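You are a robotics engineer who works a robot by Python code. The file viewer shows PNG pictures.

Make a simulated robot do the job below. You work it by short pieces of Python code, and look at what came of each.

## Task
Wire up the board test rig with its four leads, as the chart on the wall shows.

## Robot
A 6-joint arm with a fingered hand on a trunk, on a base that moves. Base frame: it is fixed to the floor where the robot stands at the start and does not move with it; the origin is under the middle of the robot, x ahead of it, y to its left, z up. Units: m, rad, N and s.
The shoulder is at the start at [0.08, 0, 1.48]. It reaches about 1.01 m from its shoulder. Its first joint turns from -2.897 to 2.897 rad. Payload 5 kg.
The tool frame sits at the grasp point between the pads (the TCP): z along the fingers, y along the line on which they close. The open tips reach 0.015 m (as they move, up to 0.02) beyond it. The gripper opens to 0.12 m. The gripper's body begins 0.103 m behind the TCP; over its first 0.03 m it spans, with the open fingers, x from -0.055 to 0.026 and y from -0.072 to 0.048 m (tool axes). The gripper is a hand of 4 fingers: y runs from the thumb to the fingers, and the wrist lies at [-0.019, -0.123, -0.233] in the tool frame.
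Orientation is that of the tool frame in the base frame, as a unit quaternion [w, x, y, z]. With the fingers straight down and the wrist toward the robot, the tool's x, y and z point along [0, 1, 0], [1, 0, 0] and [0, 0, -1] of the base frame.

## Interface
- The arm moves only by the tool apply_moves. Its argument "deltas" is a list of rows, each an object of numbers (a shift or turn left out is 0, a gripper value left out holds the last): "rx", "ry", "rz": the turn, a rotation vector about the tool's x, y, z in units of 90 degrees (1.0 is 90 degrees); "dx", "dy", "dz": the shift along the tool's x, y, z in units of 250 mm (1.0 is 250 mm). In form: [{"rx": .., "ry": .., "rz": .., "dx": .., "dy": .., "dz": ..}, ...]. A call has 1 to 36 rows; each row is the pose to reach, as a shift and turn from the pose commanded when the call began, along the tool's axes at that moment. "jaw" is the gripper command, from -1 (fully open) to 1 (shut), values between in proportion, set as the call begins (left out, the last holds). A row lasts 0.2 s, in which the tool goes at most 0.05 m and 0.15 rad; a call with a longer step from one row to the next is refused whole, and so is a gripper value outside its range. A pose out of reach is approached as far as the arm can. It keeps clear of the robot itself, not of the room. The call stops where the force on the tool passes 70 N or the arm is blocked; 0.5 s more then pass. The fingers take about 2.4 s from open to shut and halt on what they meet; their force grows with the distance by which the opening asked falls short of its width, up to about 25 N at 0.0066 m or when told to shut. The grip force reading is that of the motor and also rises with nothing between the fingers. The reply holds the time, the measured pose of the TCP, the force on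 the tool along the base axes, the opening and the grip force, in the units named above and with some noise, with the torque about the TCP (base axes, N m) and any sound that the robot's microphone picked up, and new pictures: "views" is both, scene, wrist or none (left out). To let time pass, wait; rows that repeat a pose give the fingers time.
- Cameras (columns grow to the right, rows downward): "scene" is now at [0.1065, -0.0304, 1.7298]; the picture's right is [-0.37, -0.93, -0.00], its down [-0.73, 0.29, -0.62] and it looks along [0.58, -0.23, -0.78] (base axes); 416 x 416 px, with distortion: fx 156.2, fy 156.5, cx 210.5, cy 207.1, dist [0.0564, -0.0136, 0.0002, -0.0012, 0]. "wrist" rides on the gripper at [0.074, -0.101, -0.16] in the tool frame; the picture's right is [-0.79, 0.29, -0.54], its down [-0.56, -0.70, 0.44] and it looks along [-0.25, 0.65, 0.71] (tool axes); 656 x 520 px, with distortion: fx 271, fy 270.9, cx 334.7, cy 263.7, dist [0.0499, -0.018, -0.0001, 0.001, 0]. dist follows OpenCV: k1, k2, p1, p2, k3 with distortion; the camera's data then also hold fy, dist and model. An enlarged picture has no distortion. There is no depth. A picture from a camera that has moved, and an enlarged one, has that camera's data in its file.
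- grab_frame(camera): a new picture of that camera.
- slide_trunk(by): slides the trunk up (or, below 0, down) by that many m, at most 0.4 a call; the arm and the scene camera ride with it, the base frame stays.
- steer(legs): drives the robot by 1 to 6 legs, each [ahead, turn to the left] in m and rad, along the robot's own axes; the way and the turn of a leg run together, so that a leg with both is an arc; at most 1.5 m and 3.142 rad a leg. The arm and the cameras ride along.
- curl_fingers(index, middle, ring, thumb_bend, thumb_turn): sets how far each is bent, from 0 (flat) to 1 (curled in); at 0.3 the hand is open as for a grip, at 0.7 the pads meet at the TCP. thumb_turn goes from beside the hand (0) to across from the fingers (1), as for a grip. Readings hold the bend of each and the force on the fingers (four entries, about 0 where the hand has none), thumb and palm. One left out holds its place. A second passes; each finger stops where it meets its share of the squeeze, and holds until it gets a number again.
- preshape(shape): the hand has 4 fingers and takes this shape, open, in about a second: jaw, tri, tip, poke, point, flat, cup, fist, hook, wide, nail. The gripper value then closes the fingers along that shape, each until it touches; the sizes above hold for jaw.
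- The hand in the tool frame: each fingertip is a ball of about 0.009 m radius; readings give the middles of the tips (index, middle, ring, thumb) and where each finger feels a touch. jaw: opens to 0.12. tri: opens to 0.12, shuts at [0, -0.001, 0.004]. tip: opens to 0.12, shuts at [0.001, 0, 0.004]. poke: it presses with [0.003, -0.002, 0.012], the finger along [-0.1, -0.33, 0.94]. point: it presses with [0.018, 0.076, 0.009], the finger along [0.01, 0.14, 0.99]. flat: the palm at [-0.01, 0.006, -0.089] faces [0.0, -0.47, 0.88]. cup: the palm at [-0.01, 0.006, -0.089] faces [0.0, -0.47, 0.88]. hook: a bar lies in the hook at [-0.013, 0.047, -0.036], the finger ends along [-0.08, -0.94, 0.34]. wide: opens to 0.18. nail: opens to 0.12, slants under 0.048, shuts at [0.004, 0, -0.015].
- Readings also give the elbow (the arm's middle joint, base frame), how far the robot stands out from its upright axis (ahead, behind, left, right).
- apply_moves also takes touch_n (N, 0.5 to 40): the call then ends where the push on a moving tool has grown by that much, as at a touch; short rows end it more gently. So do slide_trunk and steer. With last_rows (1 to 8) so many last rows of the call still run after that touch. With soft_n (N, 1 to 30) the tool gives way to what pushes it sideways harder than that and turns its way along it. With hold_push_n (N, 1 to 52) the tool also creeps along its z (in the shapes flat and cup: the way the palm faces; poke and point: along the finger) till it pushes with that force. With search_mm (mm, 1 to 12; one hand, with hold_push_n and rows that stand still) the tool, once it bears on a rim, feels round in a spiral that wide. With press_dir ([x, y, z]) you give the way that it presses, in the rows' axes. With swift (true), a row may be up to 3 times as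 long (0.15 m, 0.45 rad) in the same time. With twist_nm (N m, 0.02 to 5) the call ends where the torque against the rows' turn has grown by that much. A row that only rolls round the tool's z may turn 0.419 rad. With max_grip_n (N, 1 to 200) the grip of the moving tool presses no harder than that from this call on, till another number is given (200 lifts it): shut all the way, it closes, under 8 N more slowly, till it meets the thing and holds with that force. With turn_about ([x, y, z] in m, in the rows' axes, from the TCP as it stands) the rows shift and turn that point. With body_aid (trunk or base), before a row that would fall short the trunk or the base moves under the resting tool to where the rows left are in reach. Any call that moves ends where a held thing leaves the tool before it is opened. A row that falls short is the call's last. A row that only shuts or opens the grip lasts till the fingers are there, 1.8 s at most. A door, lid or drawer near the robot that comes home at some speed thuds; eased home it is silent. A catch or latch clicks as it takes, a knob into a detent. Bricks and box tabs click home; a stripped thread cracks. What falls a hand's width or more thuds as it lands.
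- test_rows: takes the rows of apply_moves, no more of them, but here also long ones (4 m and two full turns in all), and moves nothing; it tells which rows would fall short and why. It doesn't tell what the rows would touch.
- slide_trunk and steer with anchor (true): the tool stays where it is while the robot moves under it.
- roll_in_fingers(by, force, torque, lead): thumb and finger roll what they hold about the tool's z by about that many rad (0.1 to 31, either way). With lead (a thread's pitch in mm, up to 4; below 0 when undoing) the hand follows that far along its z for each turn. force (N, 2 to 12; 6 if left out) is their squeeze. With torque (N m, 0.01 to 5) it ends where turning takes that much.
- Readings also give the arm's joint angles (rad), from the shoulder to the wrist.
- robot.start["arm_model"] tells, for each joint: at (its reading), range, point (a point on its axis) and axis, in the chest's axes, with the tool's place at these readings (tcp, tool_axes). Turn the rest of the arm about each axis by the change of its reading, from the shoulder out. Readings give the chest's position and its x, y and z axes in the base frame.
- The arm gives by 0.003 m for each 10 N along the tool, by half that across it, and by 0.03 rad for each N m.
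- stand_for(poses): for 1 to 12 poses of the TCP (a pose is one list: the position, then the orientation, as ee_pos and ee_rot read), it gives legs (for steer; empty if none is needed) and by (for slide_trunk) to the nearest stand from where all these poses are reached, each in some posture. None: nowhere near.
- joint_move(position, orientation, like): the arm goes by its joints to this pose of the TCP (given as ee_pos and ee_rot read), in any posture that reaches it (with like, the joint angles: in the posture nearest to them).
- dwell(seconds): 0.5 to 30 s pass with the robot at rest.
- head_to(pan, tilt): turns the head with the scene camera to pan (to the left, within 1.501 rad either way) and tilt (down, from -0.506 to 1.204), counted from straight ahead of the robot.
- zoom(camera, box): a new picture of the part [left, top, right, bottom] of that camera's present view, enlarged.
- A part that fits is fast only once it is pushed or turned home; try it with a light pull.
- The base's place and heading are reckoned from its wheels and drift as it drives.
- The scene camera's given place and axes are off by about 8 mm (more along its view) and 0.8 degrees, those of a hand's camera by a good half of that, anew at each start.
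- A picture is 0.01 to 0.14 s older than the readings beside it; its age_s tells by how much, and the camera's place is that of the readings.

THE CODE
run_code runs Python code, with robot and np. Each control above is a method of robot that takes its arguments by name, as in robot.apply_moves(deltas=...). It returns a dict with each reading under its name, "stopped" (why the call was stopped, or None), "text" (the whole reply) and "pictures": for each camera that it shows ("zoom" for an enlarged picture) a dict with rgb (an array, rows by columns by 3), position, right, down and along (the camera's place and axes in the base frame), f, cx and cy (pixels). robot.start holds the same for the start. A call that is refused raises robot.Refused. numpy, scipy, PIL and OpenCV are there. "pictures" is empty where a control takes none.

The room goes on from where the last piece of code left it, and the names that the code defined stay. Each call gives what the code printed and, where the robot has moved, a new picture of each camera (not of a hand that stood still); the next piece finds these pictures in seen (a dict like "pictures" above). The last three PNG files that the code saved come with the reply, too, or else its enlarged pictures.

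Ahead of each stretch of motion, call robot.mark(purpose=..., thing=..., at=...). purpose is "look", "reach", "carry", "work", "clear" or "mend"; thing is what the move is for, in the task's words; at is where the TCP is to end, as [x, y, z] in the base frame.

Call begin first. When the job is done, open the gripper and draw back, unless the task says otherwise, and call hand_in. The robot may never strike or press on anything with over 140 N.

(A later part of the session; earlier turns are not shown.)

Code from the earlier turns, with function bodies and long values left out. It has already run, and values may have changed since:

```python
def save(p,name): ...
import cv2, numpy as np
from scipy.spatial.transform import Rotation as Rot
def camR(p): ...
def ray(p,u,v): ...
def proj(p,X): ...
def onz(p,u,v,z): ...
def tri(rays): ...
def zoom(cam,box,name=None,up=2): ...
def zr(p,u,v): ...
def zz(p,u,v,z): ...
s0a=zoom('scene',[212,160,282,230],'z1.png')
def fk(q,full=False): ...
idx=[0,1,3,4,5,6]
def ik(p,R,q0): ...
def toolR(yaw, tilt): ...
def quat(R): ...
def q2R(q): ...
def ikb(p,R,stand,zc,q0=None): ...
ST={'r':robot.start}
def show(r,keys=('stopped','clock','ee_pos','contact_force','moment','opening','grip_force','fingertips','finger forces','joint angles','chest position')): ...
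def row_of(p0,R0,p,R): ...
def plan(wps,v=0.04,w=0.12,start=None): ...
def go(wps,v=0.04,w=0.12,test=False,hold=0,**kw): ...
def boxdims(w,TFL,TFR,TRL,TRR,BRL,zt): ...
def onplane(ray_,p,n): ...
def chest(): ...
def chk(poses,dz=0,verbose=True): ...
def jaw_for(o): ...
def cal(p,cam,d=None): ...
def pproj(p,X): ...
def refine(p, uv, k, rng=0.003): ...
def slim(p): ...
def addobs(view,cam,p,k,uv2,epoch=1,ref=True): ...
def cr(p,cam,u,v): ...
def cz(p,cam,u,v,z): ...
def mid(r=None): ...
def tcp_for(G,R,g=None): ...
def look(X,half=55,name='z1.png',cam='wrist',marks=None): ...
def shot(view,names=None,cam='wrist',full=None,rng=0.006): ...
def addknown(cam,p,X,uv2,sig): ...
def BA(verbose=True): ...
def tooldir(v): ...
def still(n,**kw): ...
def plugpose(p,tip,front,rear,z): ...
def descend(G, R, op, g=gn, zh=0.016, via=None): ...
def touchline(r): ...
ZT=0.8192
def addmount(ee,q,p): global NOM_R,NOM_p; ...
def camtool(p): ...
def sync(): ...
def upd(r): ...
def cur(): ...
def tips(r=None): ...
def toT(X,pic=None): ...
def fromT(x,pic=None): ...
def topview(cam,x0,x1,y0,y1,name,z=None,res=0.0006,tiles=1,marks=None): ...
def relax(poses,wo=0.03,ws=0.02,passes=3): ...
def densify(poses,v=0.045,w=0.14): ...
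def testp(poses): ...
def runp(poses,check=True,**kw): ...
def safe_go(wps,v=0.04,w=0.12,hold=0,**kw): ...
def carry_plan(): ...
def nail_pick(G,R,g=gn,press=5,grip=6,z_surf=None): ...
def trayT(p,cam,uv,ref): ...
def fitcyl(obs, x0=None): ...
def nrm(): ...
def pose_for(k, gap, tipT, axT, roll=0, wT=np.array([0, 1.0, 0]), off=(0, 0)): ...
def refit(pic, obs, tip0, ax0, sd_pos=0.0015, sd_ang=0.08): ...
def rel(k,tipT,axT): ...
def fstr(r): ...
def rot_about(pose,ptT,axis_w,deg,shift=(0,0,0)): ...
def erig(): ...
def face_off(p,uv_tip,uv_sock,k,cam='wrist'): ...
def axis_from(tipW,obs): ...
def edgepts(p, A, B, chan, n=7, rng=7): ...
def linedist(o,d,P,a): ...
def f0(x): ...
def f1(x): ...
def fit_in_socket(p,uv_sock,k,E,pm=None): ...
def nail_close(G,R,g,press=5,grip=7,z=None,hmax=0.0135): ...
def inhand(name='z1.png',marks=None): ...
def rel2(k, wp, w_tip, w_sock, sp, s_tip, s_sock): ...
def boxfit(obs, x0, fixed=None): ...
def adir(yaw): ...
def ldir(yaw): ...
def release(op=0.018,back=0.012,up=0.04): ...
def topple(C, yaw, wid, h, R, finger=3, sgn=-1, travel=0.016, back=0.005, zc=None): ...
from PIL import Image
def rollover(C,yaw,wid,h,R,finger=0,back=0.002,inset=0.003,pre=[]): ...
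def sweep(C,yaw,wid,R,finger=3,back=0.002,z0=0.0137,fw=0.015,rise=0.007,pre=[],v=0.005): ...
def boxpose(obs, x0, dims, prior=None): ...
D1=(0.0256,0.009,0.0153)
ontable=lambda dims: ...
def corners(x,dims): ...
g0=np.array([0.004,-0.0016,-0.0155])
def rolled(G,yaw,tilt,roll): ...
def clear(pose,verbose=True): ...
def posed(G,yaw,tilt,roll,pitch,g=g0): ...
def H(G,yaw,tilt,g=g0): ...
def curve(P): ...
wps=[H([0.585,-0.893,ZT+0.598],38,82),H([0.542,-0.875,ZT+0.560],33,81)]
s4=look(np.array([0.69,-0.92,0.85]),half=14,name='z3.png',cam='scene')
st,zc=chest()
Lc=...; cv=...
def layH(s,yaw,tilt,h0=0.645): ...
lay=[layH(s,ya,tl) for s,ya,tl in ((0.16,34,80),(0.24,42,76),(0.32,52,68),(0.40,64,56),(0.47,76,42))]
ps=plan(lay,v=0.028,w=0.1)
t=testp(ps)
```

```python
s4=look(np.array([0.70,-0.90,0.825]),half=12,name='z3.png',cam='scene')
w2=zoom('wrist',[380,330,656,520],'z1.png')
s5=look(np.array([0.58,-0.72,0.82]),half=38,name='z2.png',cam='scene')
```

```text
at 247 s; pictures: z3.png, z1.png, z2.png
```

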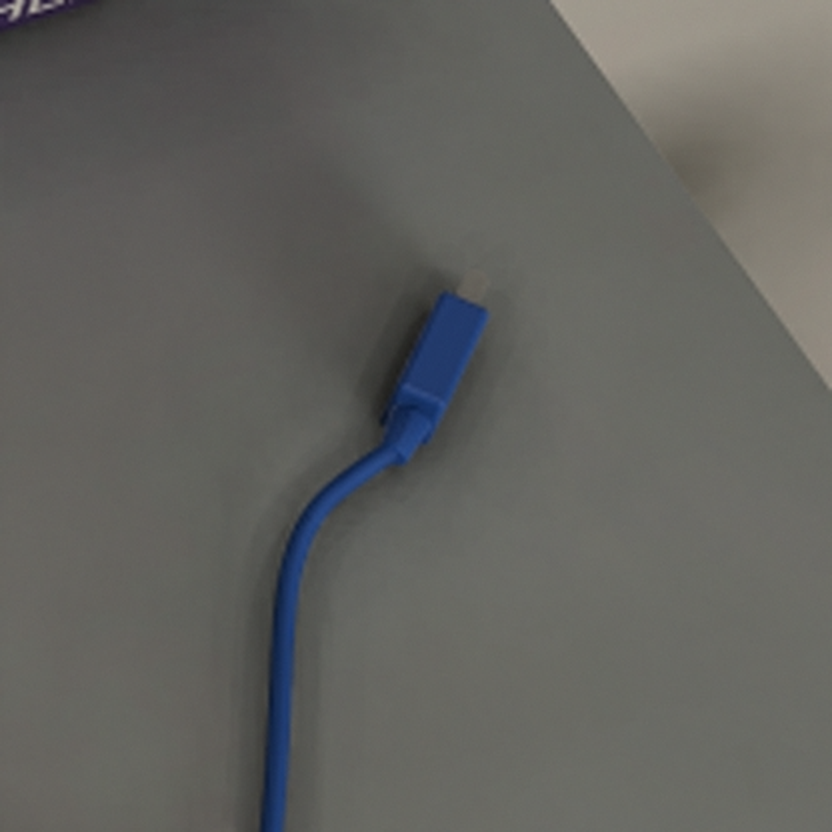

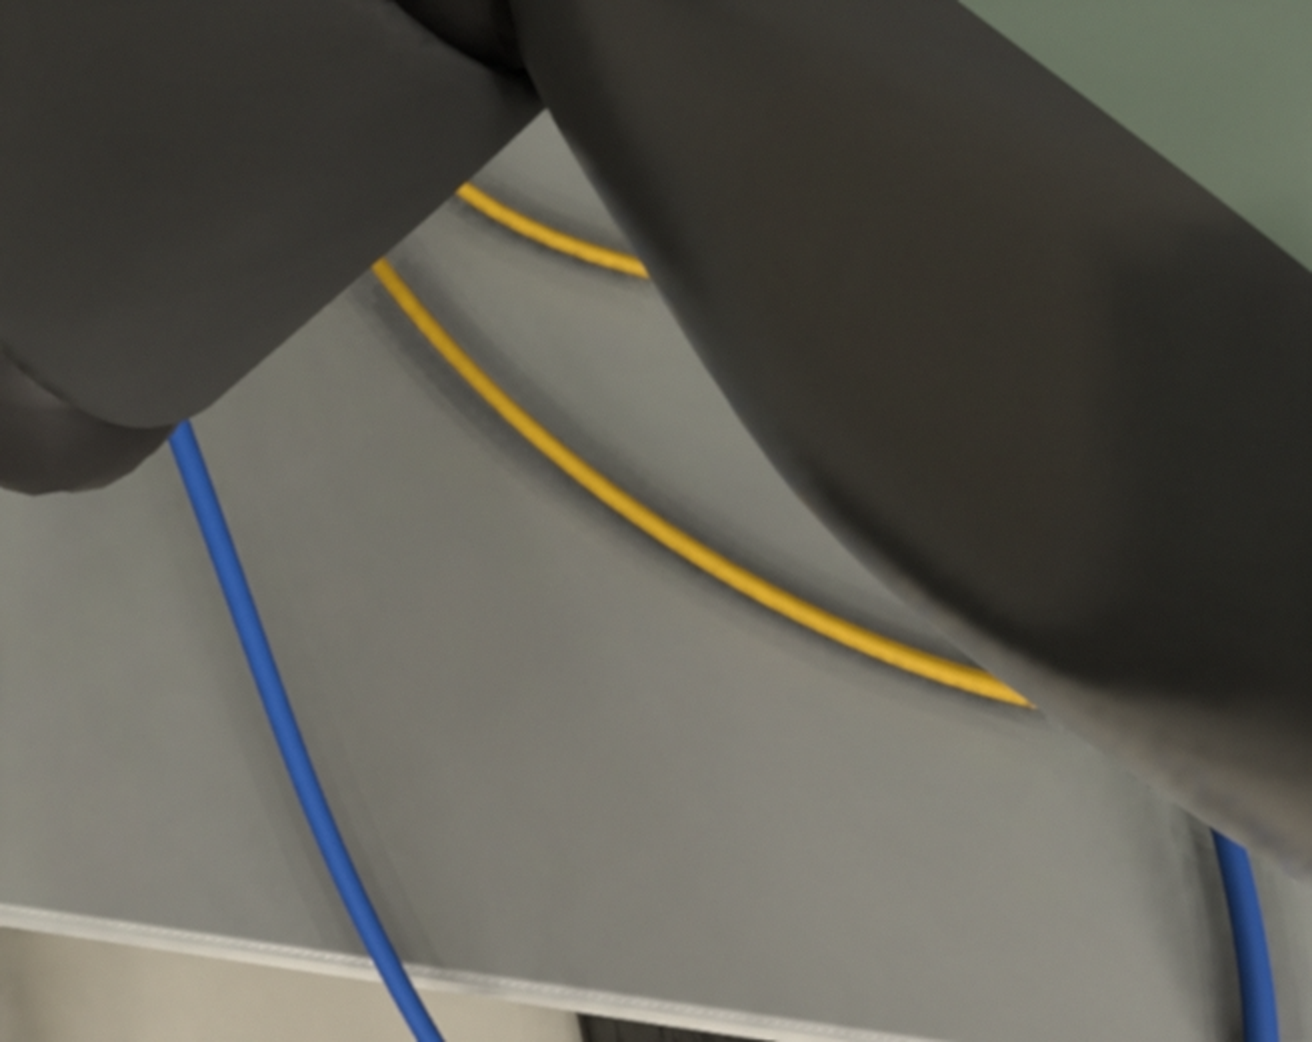

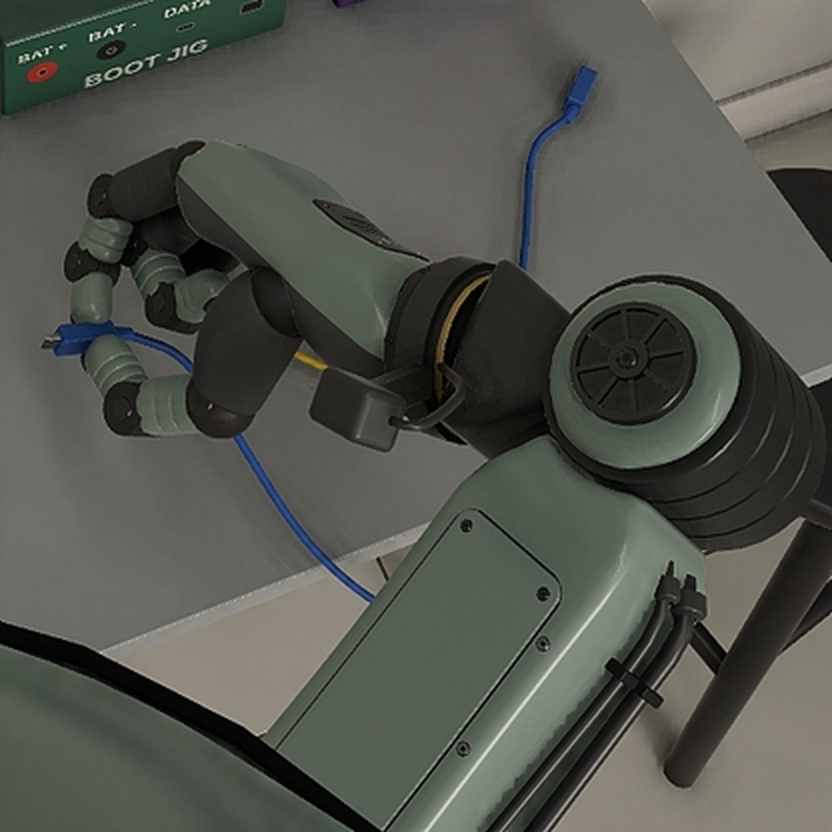

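```python
def arch(G,chord,p,phi,tilt=26,g=g0):
    R=Rot.from_rotvec(adir(chord)*np.radians(phi)).as_matrix()@toolR(chord,tilt-p);return tcp_for(G,R,g),R
q0=np.array(ST['r']['joint angles'])
for X_ in ((0.68,-0.45),(0.70,-0.47)):
  for ch in (45,60):
    for p_ in (35,50):
      for phi in (30,45,60):
        P_=arch([*X_,ZT+0.04],ch,p_,phi);q,e=ikb(*P_,st,zc,q0);a=P_[1]@np.array([0.9,0,0.44])
        print(X_,ch,p_,phi,q[idx].round(2),round(e,3),end=' ');clear(P_);print()
```

```text
(0.68, -0.45) 45 35 30 [ 0.19 -0.04  1.93 -0.18 -1.85  0.42] 0.0 table iDIP 17  box iMCP 82 
(0.68, -0.45) 45 35 45 [ 0.27  0.09  1.75 -0.05 -2.01  0.35] 0.005 table iDIP 10  box iMCP 76 
(0.68, -0.45) 45 35 60 [ 0.33  0.22  1.44  0.06 -2.01  0.3 ] 0.042 table iPIP -2  box cuff 58 
(0.68, -0.45) 45 50 30 [ 0.06  0.03  1.84 -0.38 -1.93  0.33] 0.0 table iDIP 17  box iMCP 74 
(0.68, -0.45) 45 50 45 [ 0.15  0.13  1.65 -0.25 -2.01  0.23] 0.018 table iPIP 9  box iMCP 69 
(0.68, -0.45) 45 50 60 [ 0.22  0.29  1.3  -0.13 -2.01  0.16] 0.048 table iPIP -4  box cuff 39 
(0.68, -0.45) 60 35 30 [ 0.18 -0.04  1.94 -0.16 -1.81  0.17] 0.0 table iDIP 17  box iMCP 77 
(0.68, -0.45) 60 35 45 [ 0.23  0.1   1.74 -0.1  -2.01  0.12] 0.0 table iDIP 10  box iMCP 70 
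(0.68, -0.45) 60 35 60 [ 0.26  0.24  1.4  -0.04 -2.01  0.08] 0.04 table iPIP -2  box cuff 47 
(0.68, -0.45) 60 50 30 [ 0.03 -0.01  1.88 -0.38 -1.85  0.11] 0.0 table iDIP 17  box iMCP 73 
(0.68, -0.45) 60 50 45 [ 0.1   0.12  1.69 -0.3  -2.01  0.01] 0.003 table iPIP 9  box iMCP 67 
(0.68, -0.45) 60 50 60 [ 0.15  0.27  1.35 -0.23 -2.01 -0.05] 0.039 table iPIP -4  box cuff 36 
(0.7, -0.47) 45 35 30 [ 0.23  0.02  1.87 -0.18 -1.84  0.38] 0.0 table iDIP 17  box iMCP 61 
(0.7, -0.47) 45 35 45 [ 0.3   0.16  1.68 -0.06 -2.01  0.32] 0.0 table iDIP 10  box iMCP 55 
(0.7, -0.47) 45 35 60 [ 0.35  0.3   1.33  0.04 -2.01  0.28] 0.034 table iPIP -2  box cuff 41 
(0.7, -0.47) 45 50 30 [ 0.1   0.08  1.77 -0.38 -1.91  0.29] 0.0 table iDIP 17  box iMCP 53 
(0.7, -0.47) 45 50 45 [ 0.18  0.2   1.58 -0.25 -2.01  0.2 ] 0.01 table iPIP 9  box iMCP 48 
(0.7, -0.47) 45 50 60 [ 0.25  0.37  1.2  -0.14 -2.01  0.13] 0.037 table iPIP -4  box cuff 23 
(0.7, -0.47) 60 35 30 [ 0.22  0.02  1.88 -0.16 -1.8   0.13] 0.0 table iDIP 17  box iMCP 56 
(0.7, -0.47) 60 35 45 [ 0.26  0.16  1.67 -0.1  -1.99  0.09] 0.0 table iDIP 10  box iMCP 49 
(0.7, -0.47) 60 35 60 [ 0.29  0.32  1.3  -0.05 -2.01  0.06] 0.031 table iPIP -2  box cuff 31 
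(0.7, -0.47) 60 50 30 [ 0.08  0.05  1.82 -0.38 -1.83  0.07] 0.0 table iDIP 17  box iMCP 51 
(0.7, -0.47) 60 50 45 [ 0.13  0.18  1.62 -0.31 -1.99 -0.03] 0.0 table iPIP 9  box iMCP 46 
(0.7, -0.47) 60 50 60 [ 0.18  0.34  1.27 -0.24 -2.01 -0.08] 0.028 table iPIP -4  box cuff 21
at 247 s; pictures: none, as the robot has not moved
```

```python
wps=[arch([0.675,-0.485,ZT+0.125],68,10,5),arch([0.705,-0.435,ZT+0.072],58,35,18),arch([0.695,-0.452,ZT+0.033],55,52,36)]
for w_ in wps: clear(w_)
ps=plan(wps,v=0.025,w=0.11);chk(ps);t=testp(ps);print(t)
if 'every row' in t:
    r=runp(ps);print(fromT(g0)-[0,0,ZT],r['finger forces'],r['contact_force'])
    w1=zoom('wrist',[240,215,460,390],'z1.png')
    sB=topview('scene',0.50,0.86,-1.0,-0.38,'z2.png',res=0.0005,tiles=2)
```

```text
table iTip 114  box iPIP 106 table iDIP 56  box iMCP 62 table iDIP 7  box iMCP 54 n 14 worst 0.0 min [ 0.05 -0.24  1.73 -0.37 -1.92 -0.3 ] max [ 1.1   0.1   2.28  0.94 -1.53  0.29] end [ 0.06  0.1   1.73 -0.37 -1.92  0.13]
every row is in reach
[ 0.6955 -0.4528  0.033 ] [3.6, 0.0, 0.1, 0.0, 3.5, 0.0] [0.6, 0.0, 0.2]
at 251 s; pictures: scene, wrist, z1.png, z2.png
```

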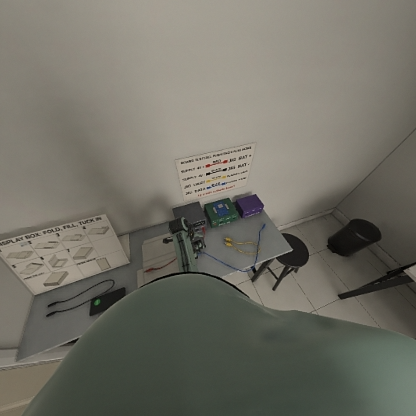

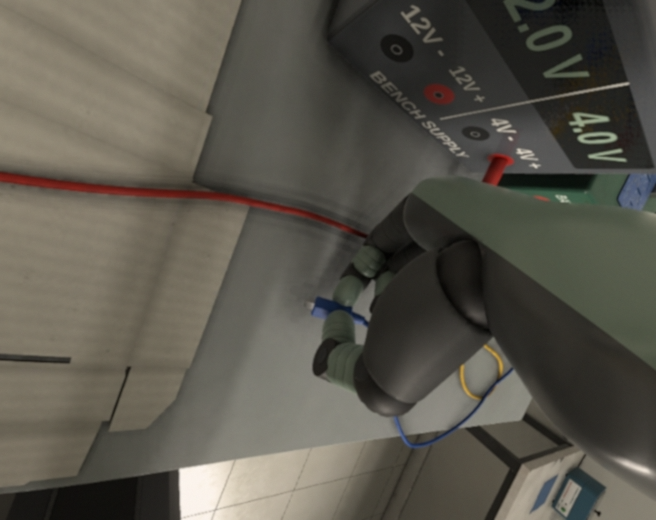

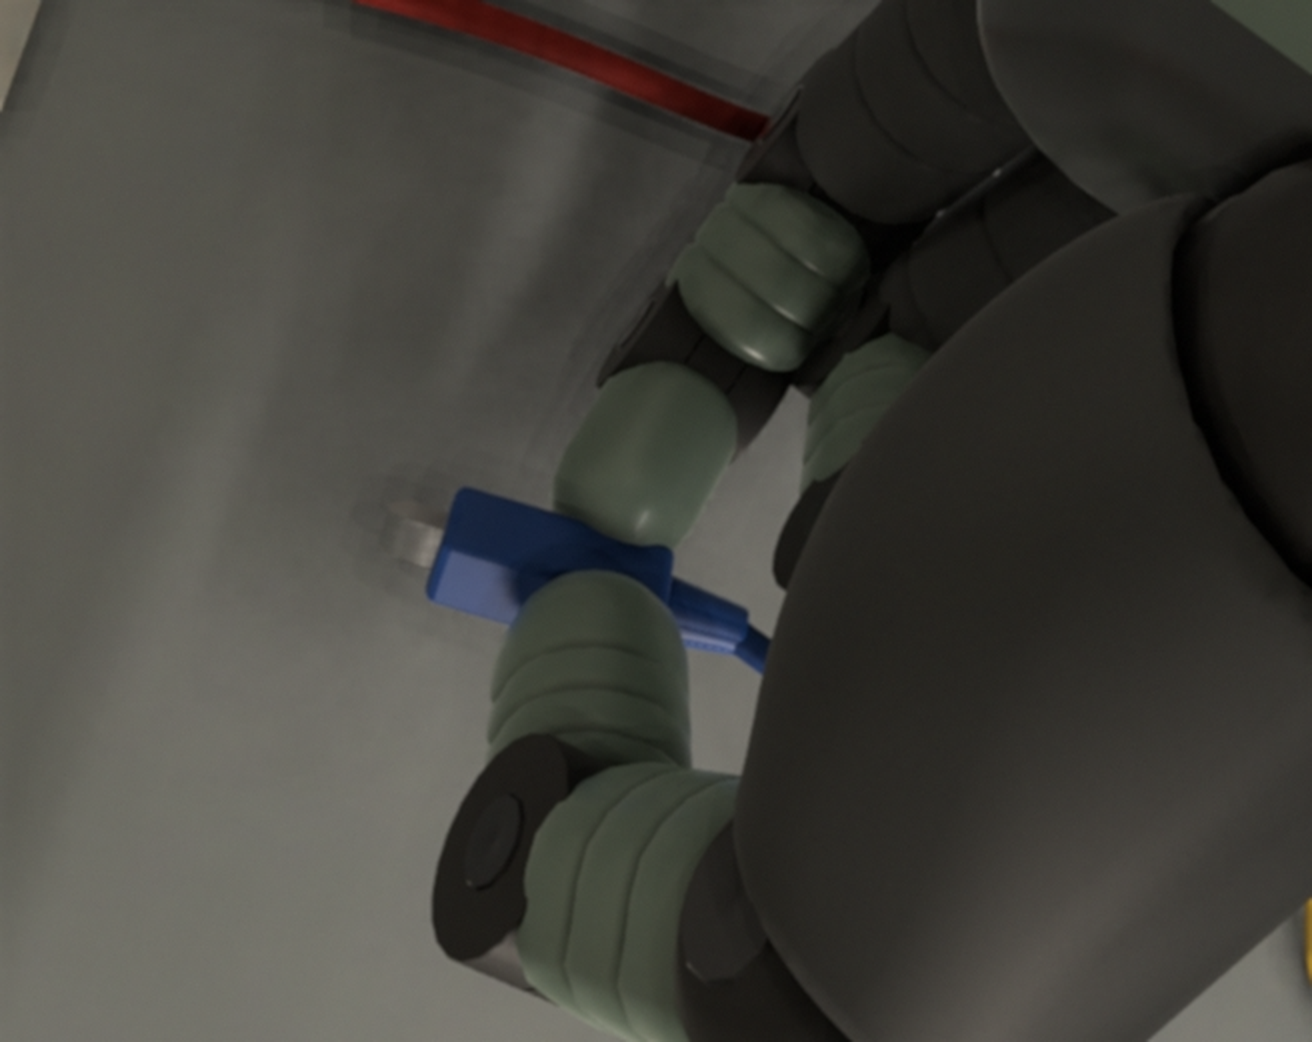

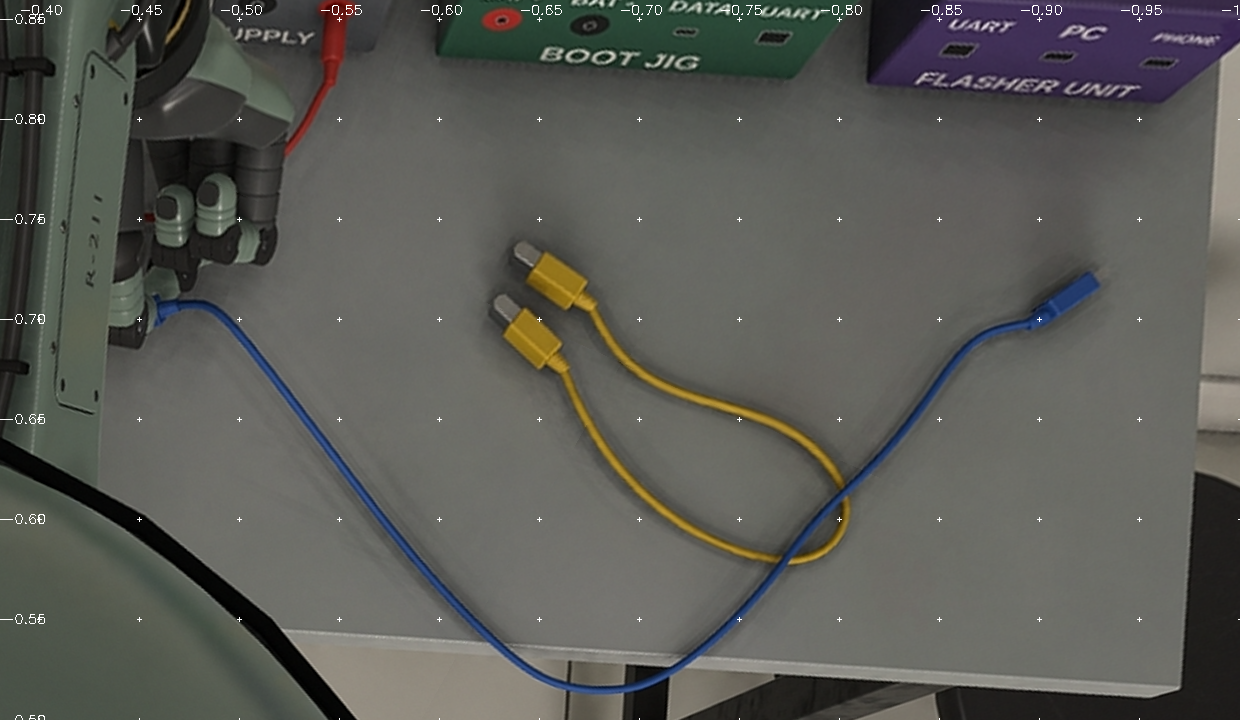

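```python
robot.mark(purpose='clear',thing='blue lead, small plug (let it lie flat)',at=[float(x) for x in cur()[0]])
r=still(3,jaw=jaw_for(0.018),max_grip_n=200);show(r,('stopped','opening','finger forces','contact_force'));print(touchline(r))
w1=zoom('wrist',[240,225,420,370],'z1.png')
s4=look(np.array([0.69,-0.47,0.83]),half=13,name='z3.png',cam='scene')
```

```text
stopped : None
opening : 0.0192
finger forces : [0.0, 0.0, 0.0, 0.0, 0.0, 0.0]
contact_force : [0.3, -0.6, -0.2]
['mean force: [-0.16, 0.03, 0.14]']
at 252 s; pictures: scene, wrist, z1.png, z3.png
```

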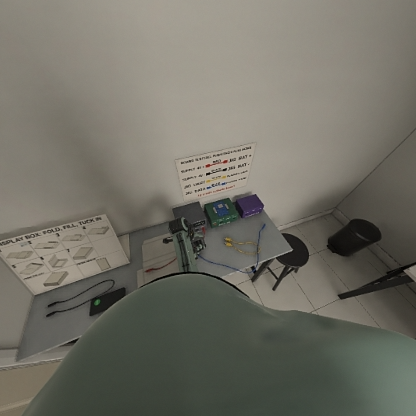

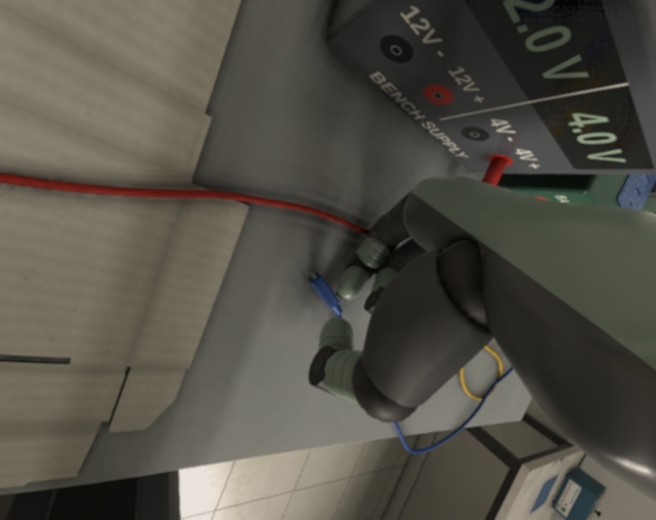

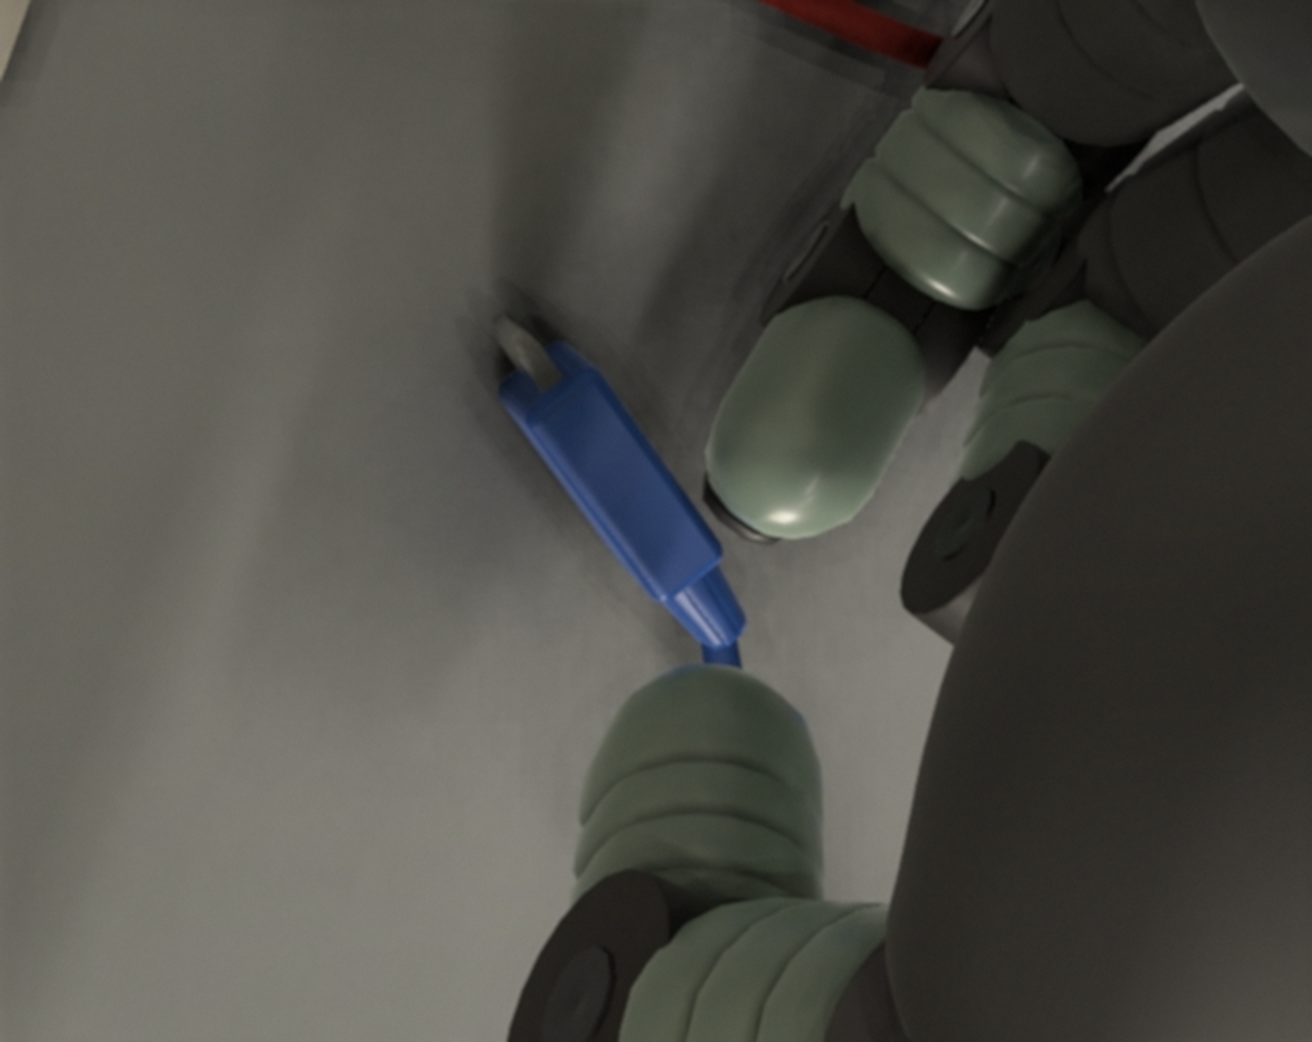

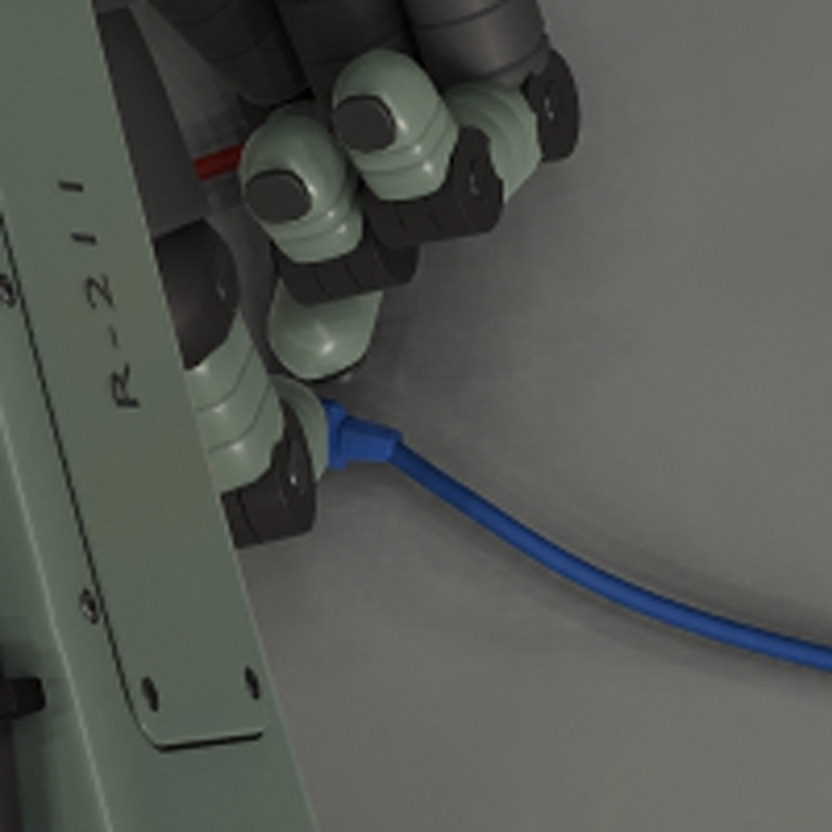

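```python
Image.fromarray(s0a['rgb']).resize((1248,1248),Image.LANCZOS).save('z1.png')
ims=[]
for k in ('wBl','wYl','wE','wF'):
    ims.append(globals()[k]['rgb'])
Image.fromarray(np.vstack([np.hstack(ims[:2]),np.hstack(ims[2:])])).save('z2.png')
s5=look(np.array([0.72,0.13,0.82]),half=30,name='z3.png',cam='scene')
```

```text
at 252 s; pictures: z1.png, z2.png, z3.png
```

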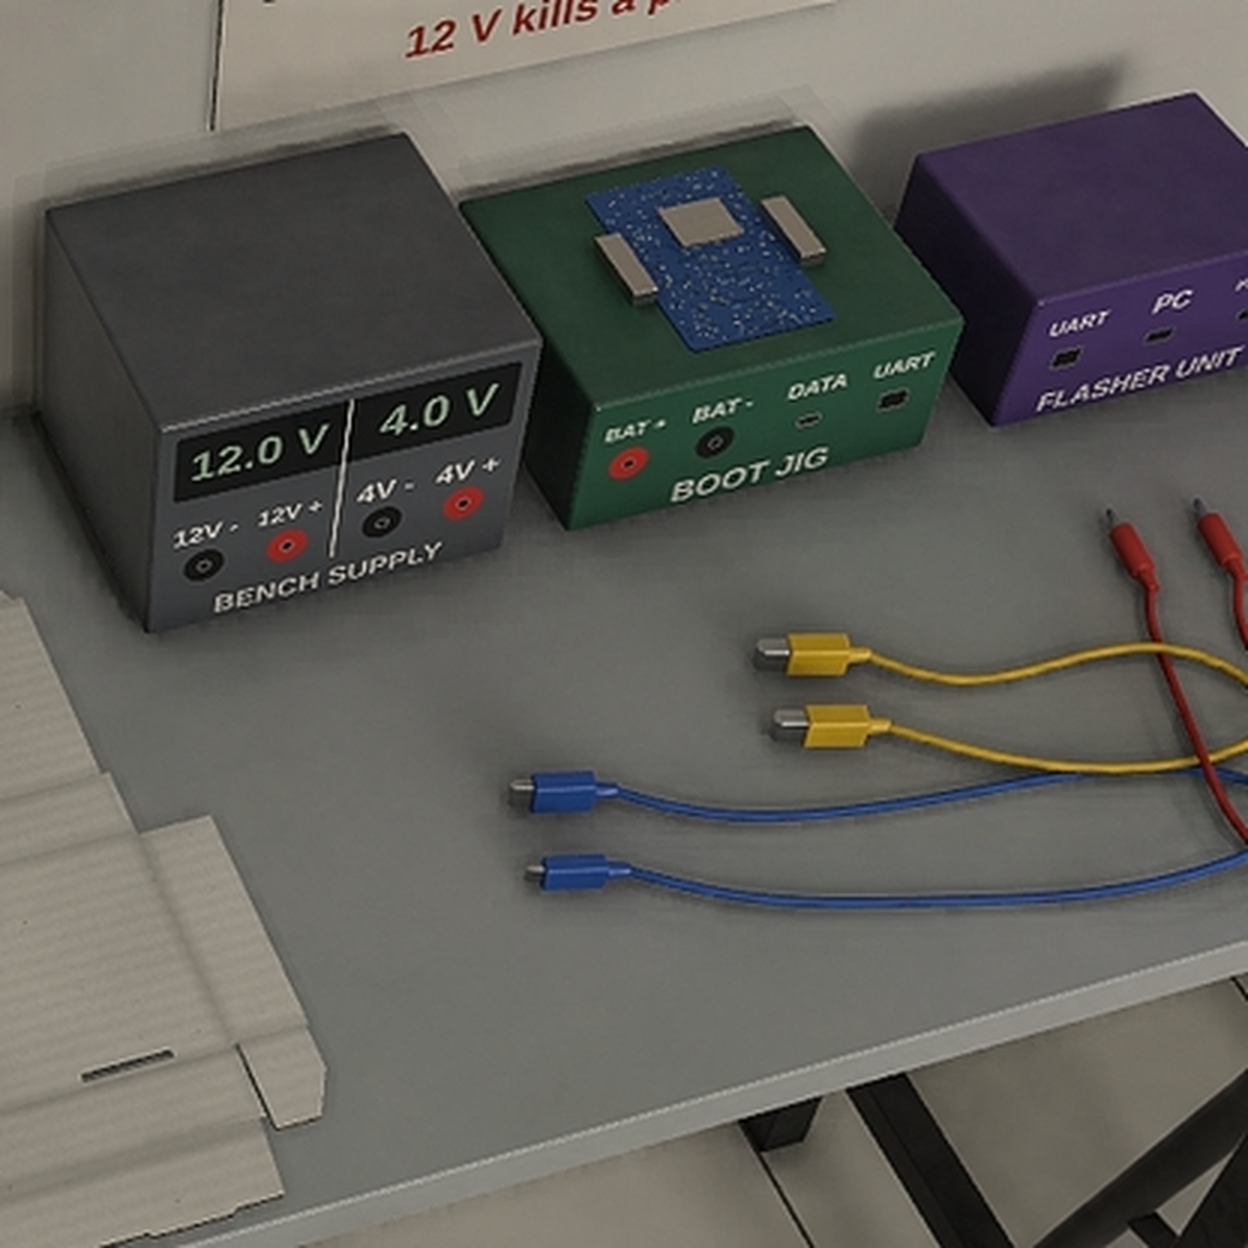

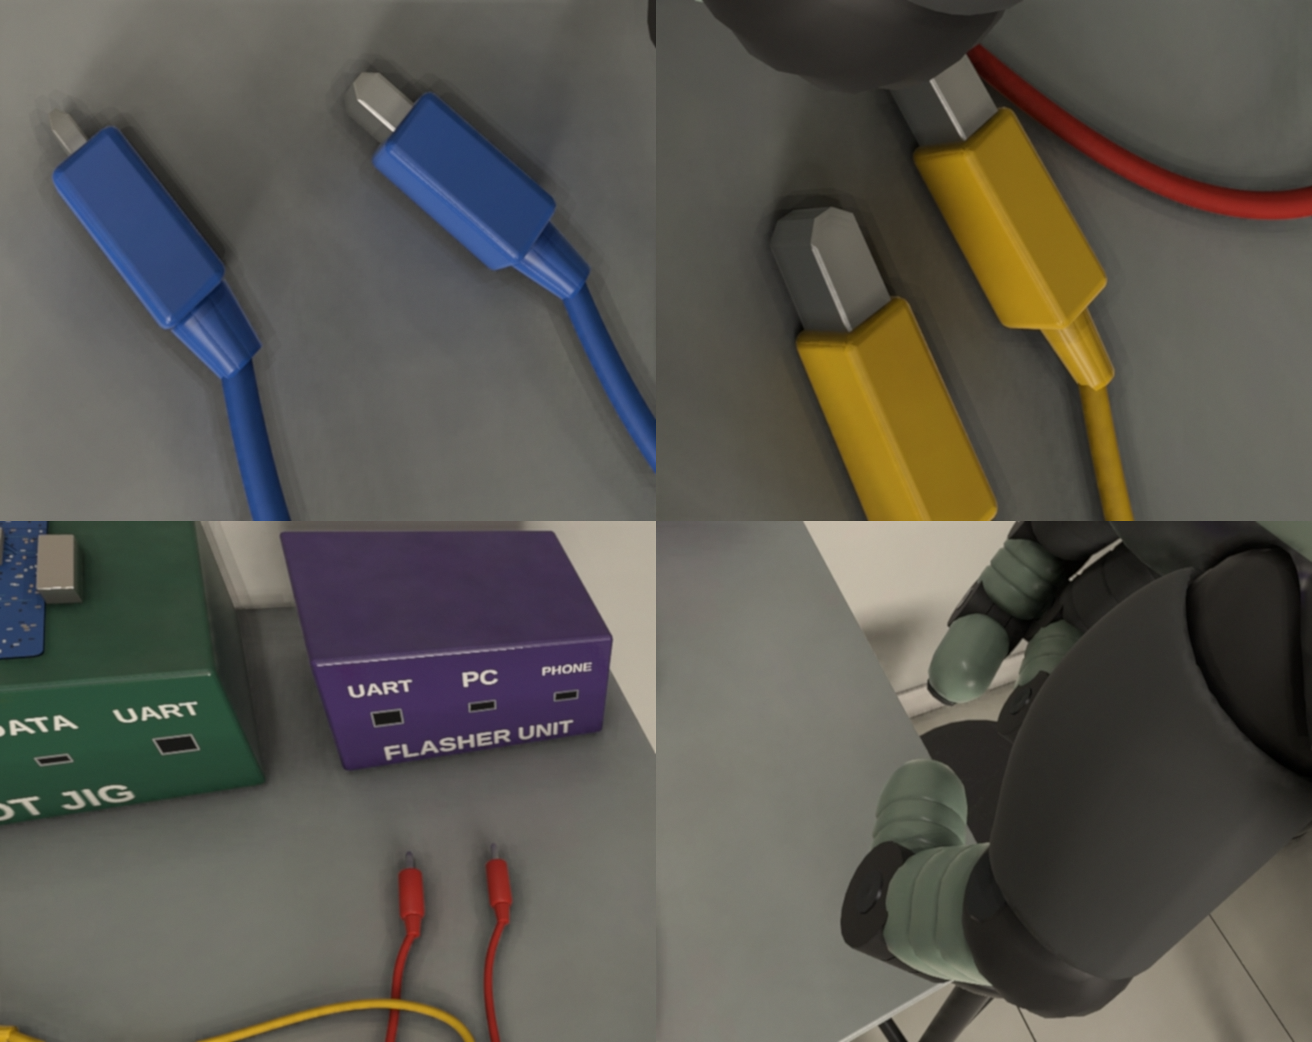

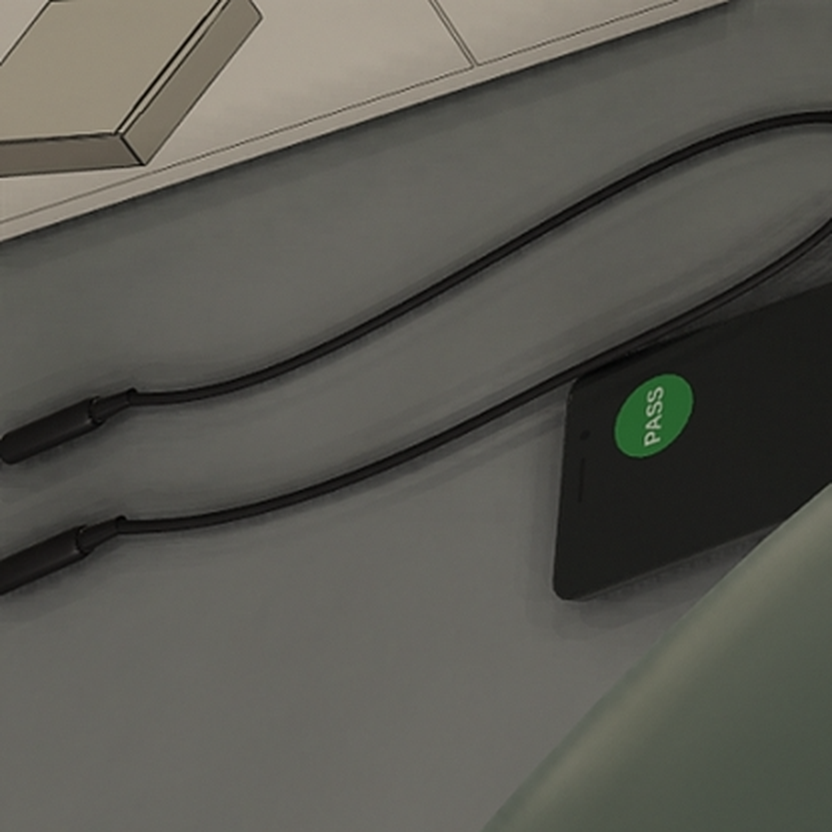

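```python
s4=look(np.array([0.715,-0.475,0.87]),half=12,name='z3.png',cam='scene',marks=list(tips()))
print(np.array(ST['r']['fingertips']))
```

```text
[[ 0.0049  0.0187 -0.0148]
 [-0.0116 -0.004  -0.0557]
 [-0.033  -0.0083 -0.0655]
 [ 0.0031 -0.0188 -0.0164]]
at 252 s; pictures: z3.png
```

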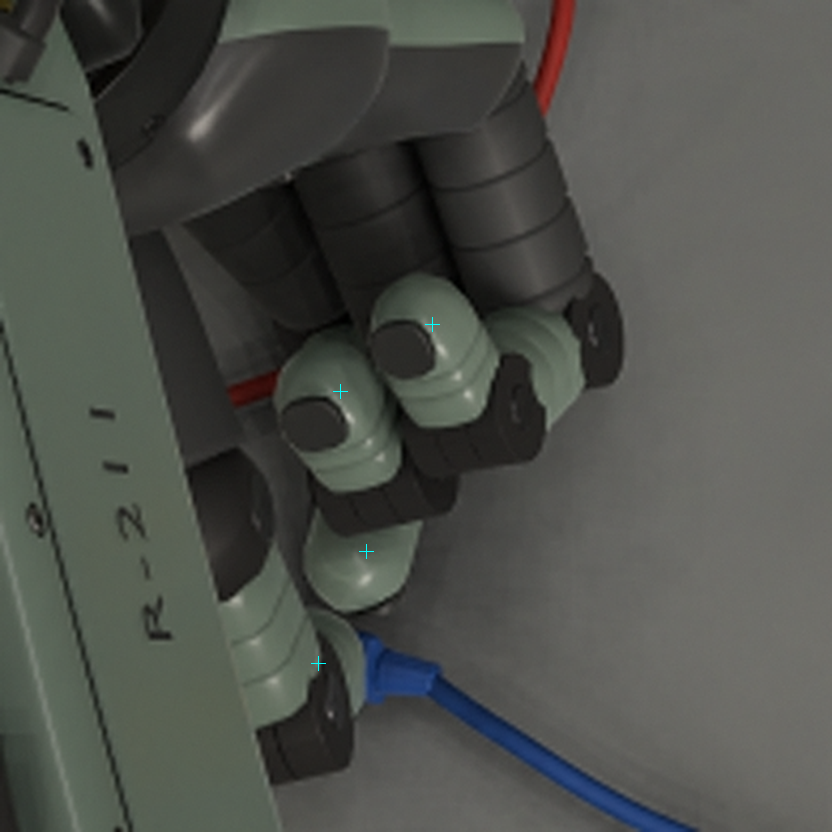

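```python
Pold=posed([0.7543,-0.7455,ZT+0.0348],-48,26,90,55)
sOld=look(np.array([0.7543,-0.7455,ZT+0.0348])+[-0.02,0,-0.01],half=16,name=None,cam='scene')
def rayT(pic,uv,pose):
    o,d=cr(pic,'scene',*uv);return (o-pose[0])@pose[1],d@pose[1]
ringtip=np.array([-0.033,-0.0083,-0.0655])
def shifted(pic,uv,uvtip,pose):
    o,d=rayT(pic,uvtip,pose);sh=ringtip-(o+d*((ringtip-o)@d));o2,d2=rayT(pic,uv,pose);return o2+sh,d2,sh
for nm,a,b in (('rDIP',(395,332),(522,402)),('rPIP',(318,462),(600,328))):
    o1,d1,s1=shifted(sOld,a,(503,347),Pold);o2,d2,s2_=shifted(s4,b,(427,328),cur())
    X,e=tri([(o1,d1),(o2,d2)]);print(nm,X*1e3,e,s1*1e3,s2_*1e3,d1,d2)
```

```text
rDIP [-42.0166  -2.8331 -45.2034] [0.0011, 0.0011] [-0.5258  1.6887  0.8339] [-0.8056  0.4893 -0.3233] [0.873  0.0523 0.4849] [0.3429 0.8444 0.4116]
rPIP [-46.5634  30.1757 -39.7115] [0.0005, 0.0005] [-0.5258  1.6887  0.8339] [-0.8056  0.4893 -0.3233] [0.8675 0.0876 0.4896] [0.3267 0.8539 0.4051]
at 252 s; pictures: 752_zoom.png
```

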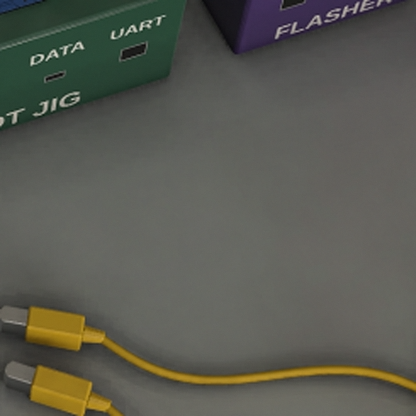

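```python
s4=look(np.array([0.70,-0.90,0.825]),half=12,name='z3.png',cam='scene')
obs=[(s4,'scene',(444,291),(1,1,1)),(s4,'scene',(490,309),(1,-1,1)),(s4,'scene',(447,404),(-1,-1,1)),(s4,'scene',(401,385),(-1,1,1)),(s4,'scene',(381,420),(-1,1,-1))]
x3,Rp3=boxpose(obs,[0.71,-0.915,ZT+0.008,np.radians(-52),0,0],D1,lambda x,R:ontable(D1)(x,R)+[x[4]/0.02,x[5]/0.03])
yw=np.degrees(x3[3]);Gc=fromT(g0);G=np.array([x3[0],x3[1],ZT])-adir(yw)*0.011
wps=[arch(Gc+[0.002,-0.004,0.04],55,44,30),arch([0.715,-0.58,ZT+0.105],25,15,10),H([0.71,-0.78,ZT+0.10],-25,26),H(G+[0,0,0.045],yw-12,29)]
for w_ in wps: clear(w_)
ps=plan(wps,v=0.045,w=0.135);chk(ps);t=testp(ps);print(t)
if 'every row' in t:
    robot.mark(purpose='reach',thing='blue lead, wide plug',at=[float(x) for x in H(G+[0,0,0.013],yw-12,29)[0]])
    r=runp(ps,jaw=jaw_for(0.023));show(r,('stopped','opening','fingertips','bend'))
    w1=inhand('z1.png')
    s4=look(G+[0,0,0.03],half=16,name='z3.png',cam='scene',marks=list(tips()))
```

```text
centre [ 0.7075 -0.9084] z-ZT 7.7 yaw,pitch,roll [-54.9  -0.2   0.3] rms 0.39
table iDIP 50  box iMCP 56 table iTip 93  box iPIP 94 table iTip 91  box tIP 94 table iTip 36  box tMCP 55 n 22 worst 0.0 min [ 0.08 -0.09  1.02 -0.8  -1.94  0.14] max [ 0.68  0.49  2.11 -0.14 -1.32  2.27] end [ 0.68  0.49  1.02 -0.8  -1.44  2.27]
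every row is in reach
stopped : None
opening : 0.0231
fingertips : [[0.0041, 0.0209, -0.0153], [-0.0116, -0.004, -0.0557], [-0.033, -0.0083, -0.0655], [0.0036, -0.0213, -0.0167]]
bend : [0.72, 0.93, 0.95, 0.48, 1.0]
at 257 s; pictures: scene, wrist, z1.png, z3.png
```

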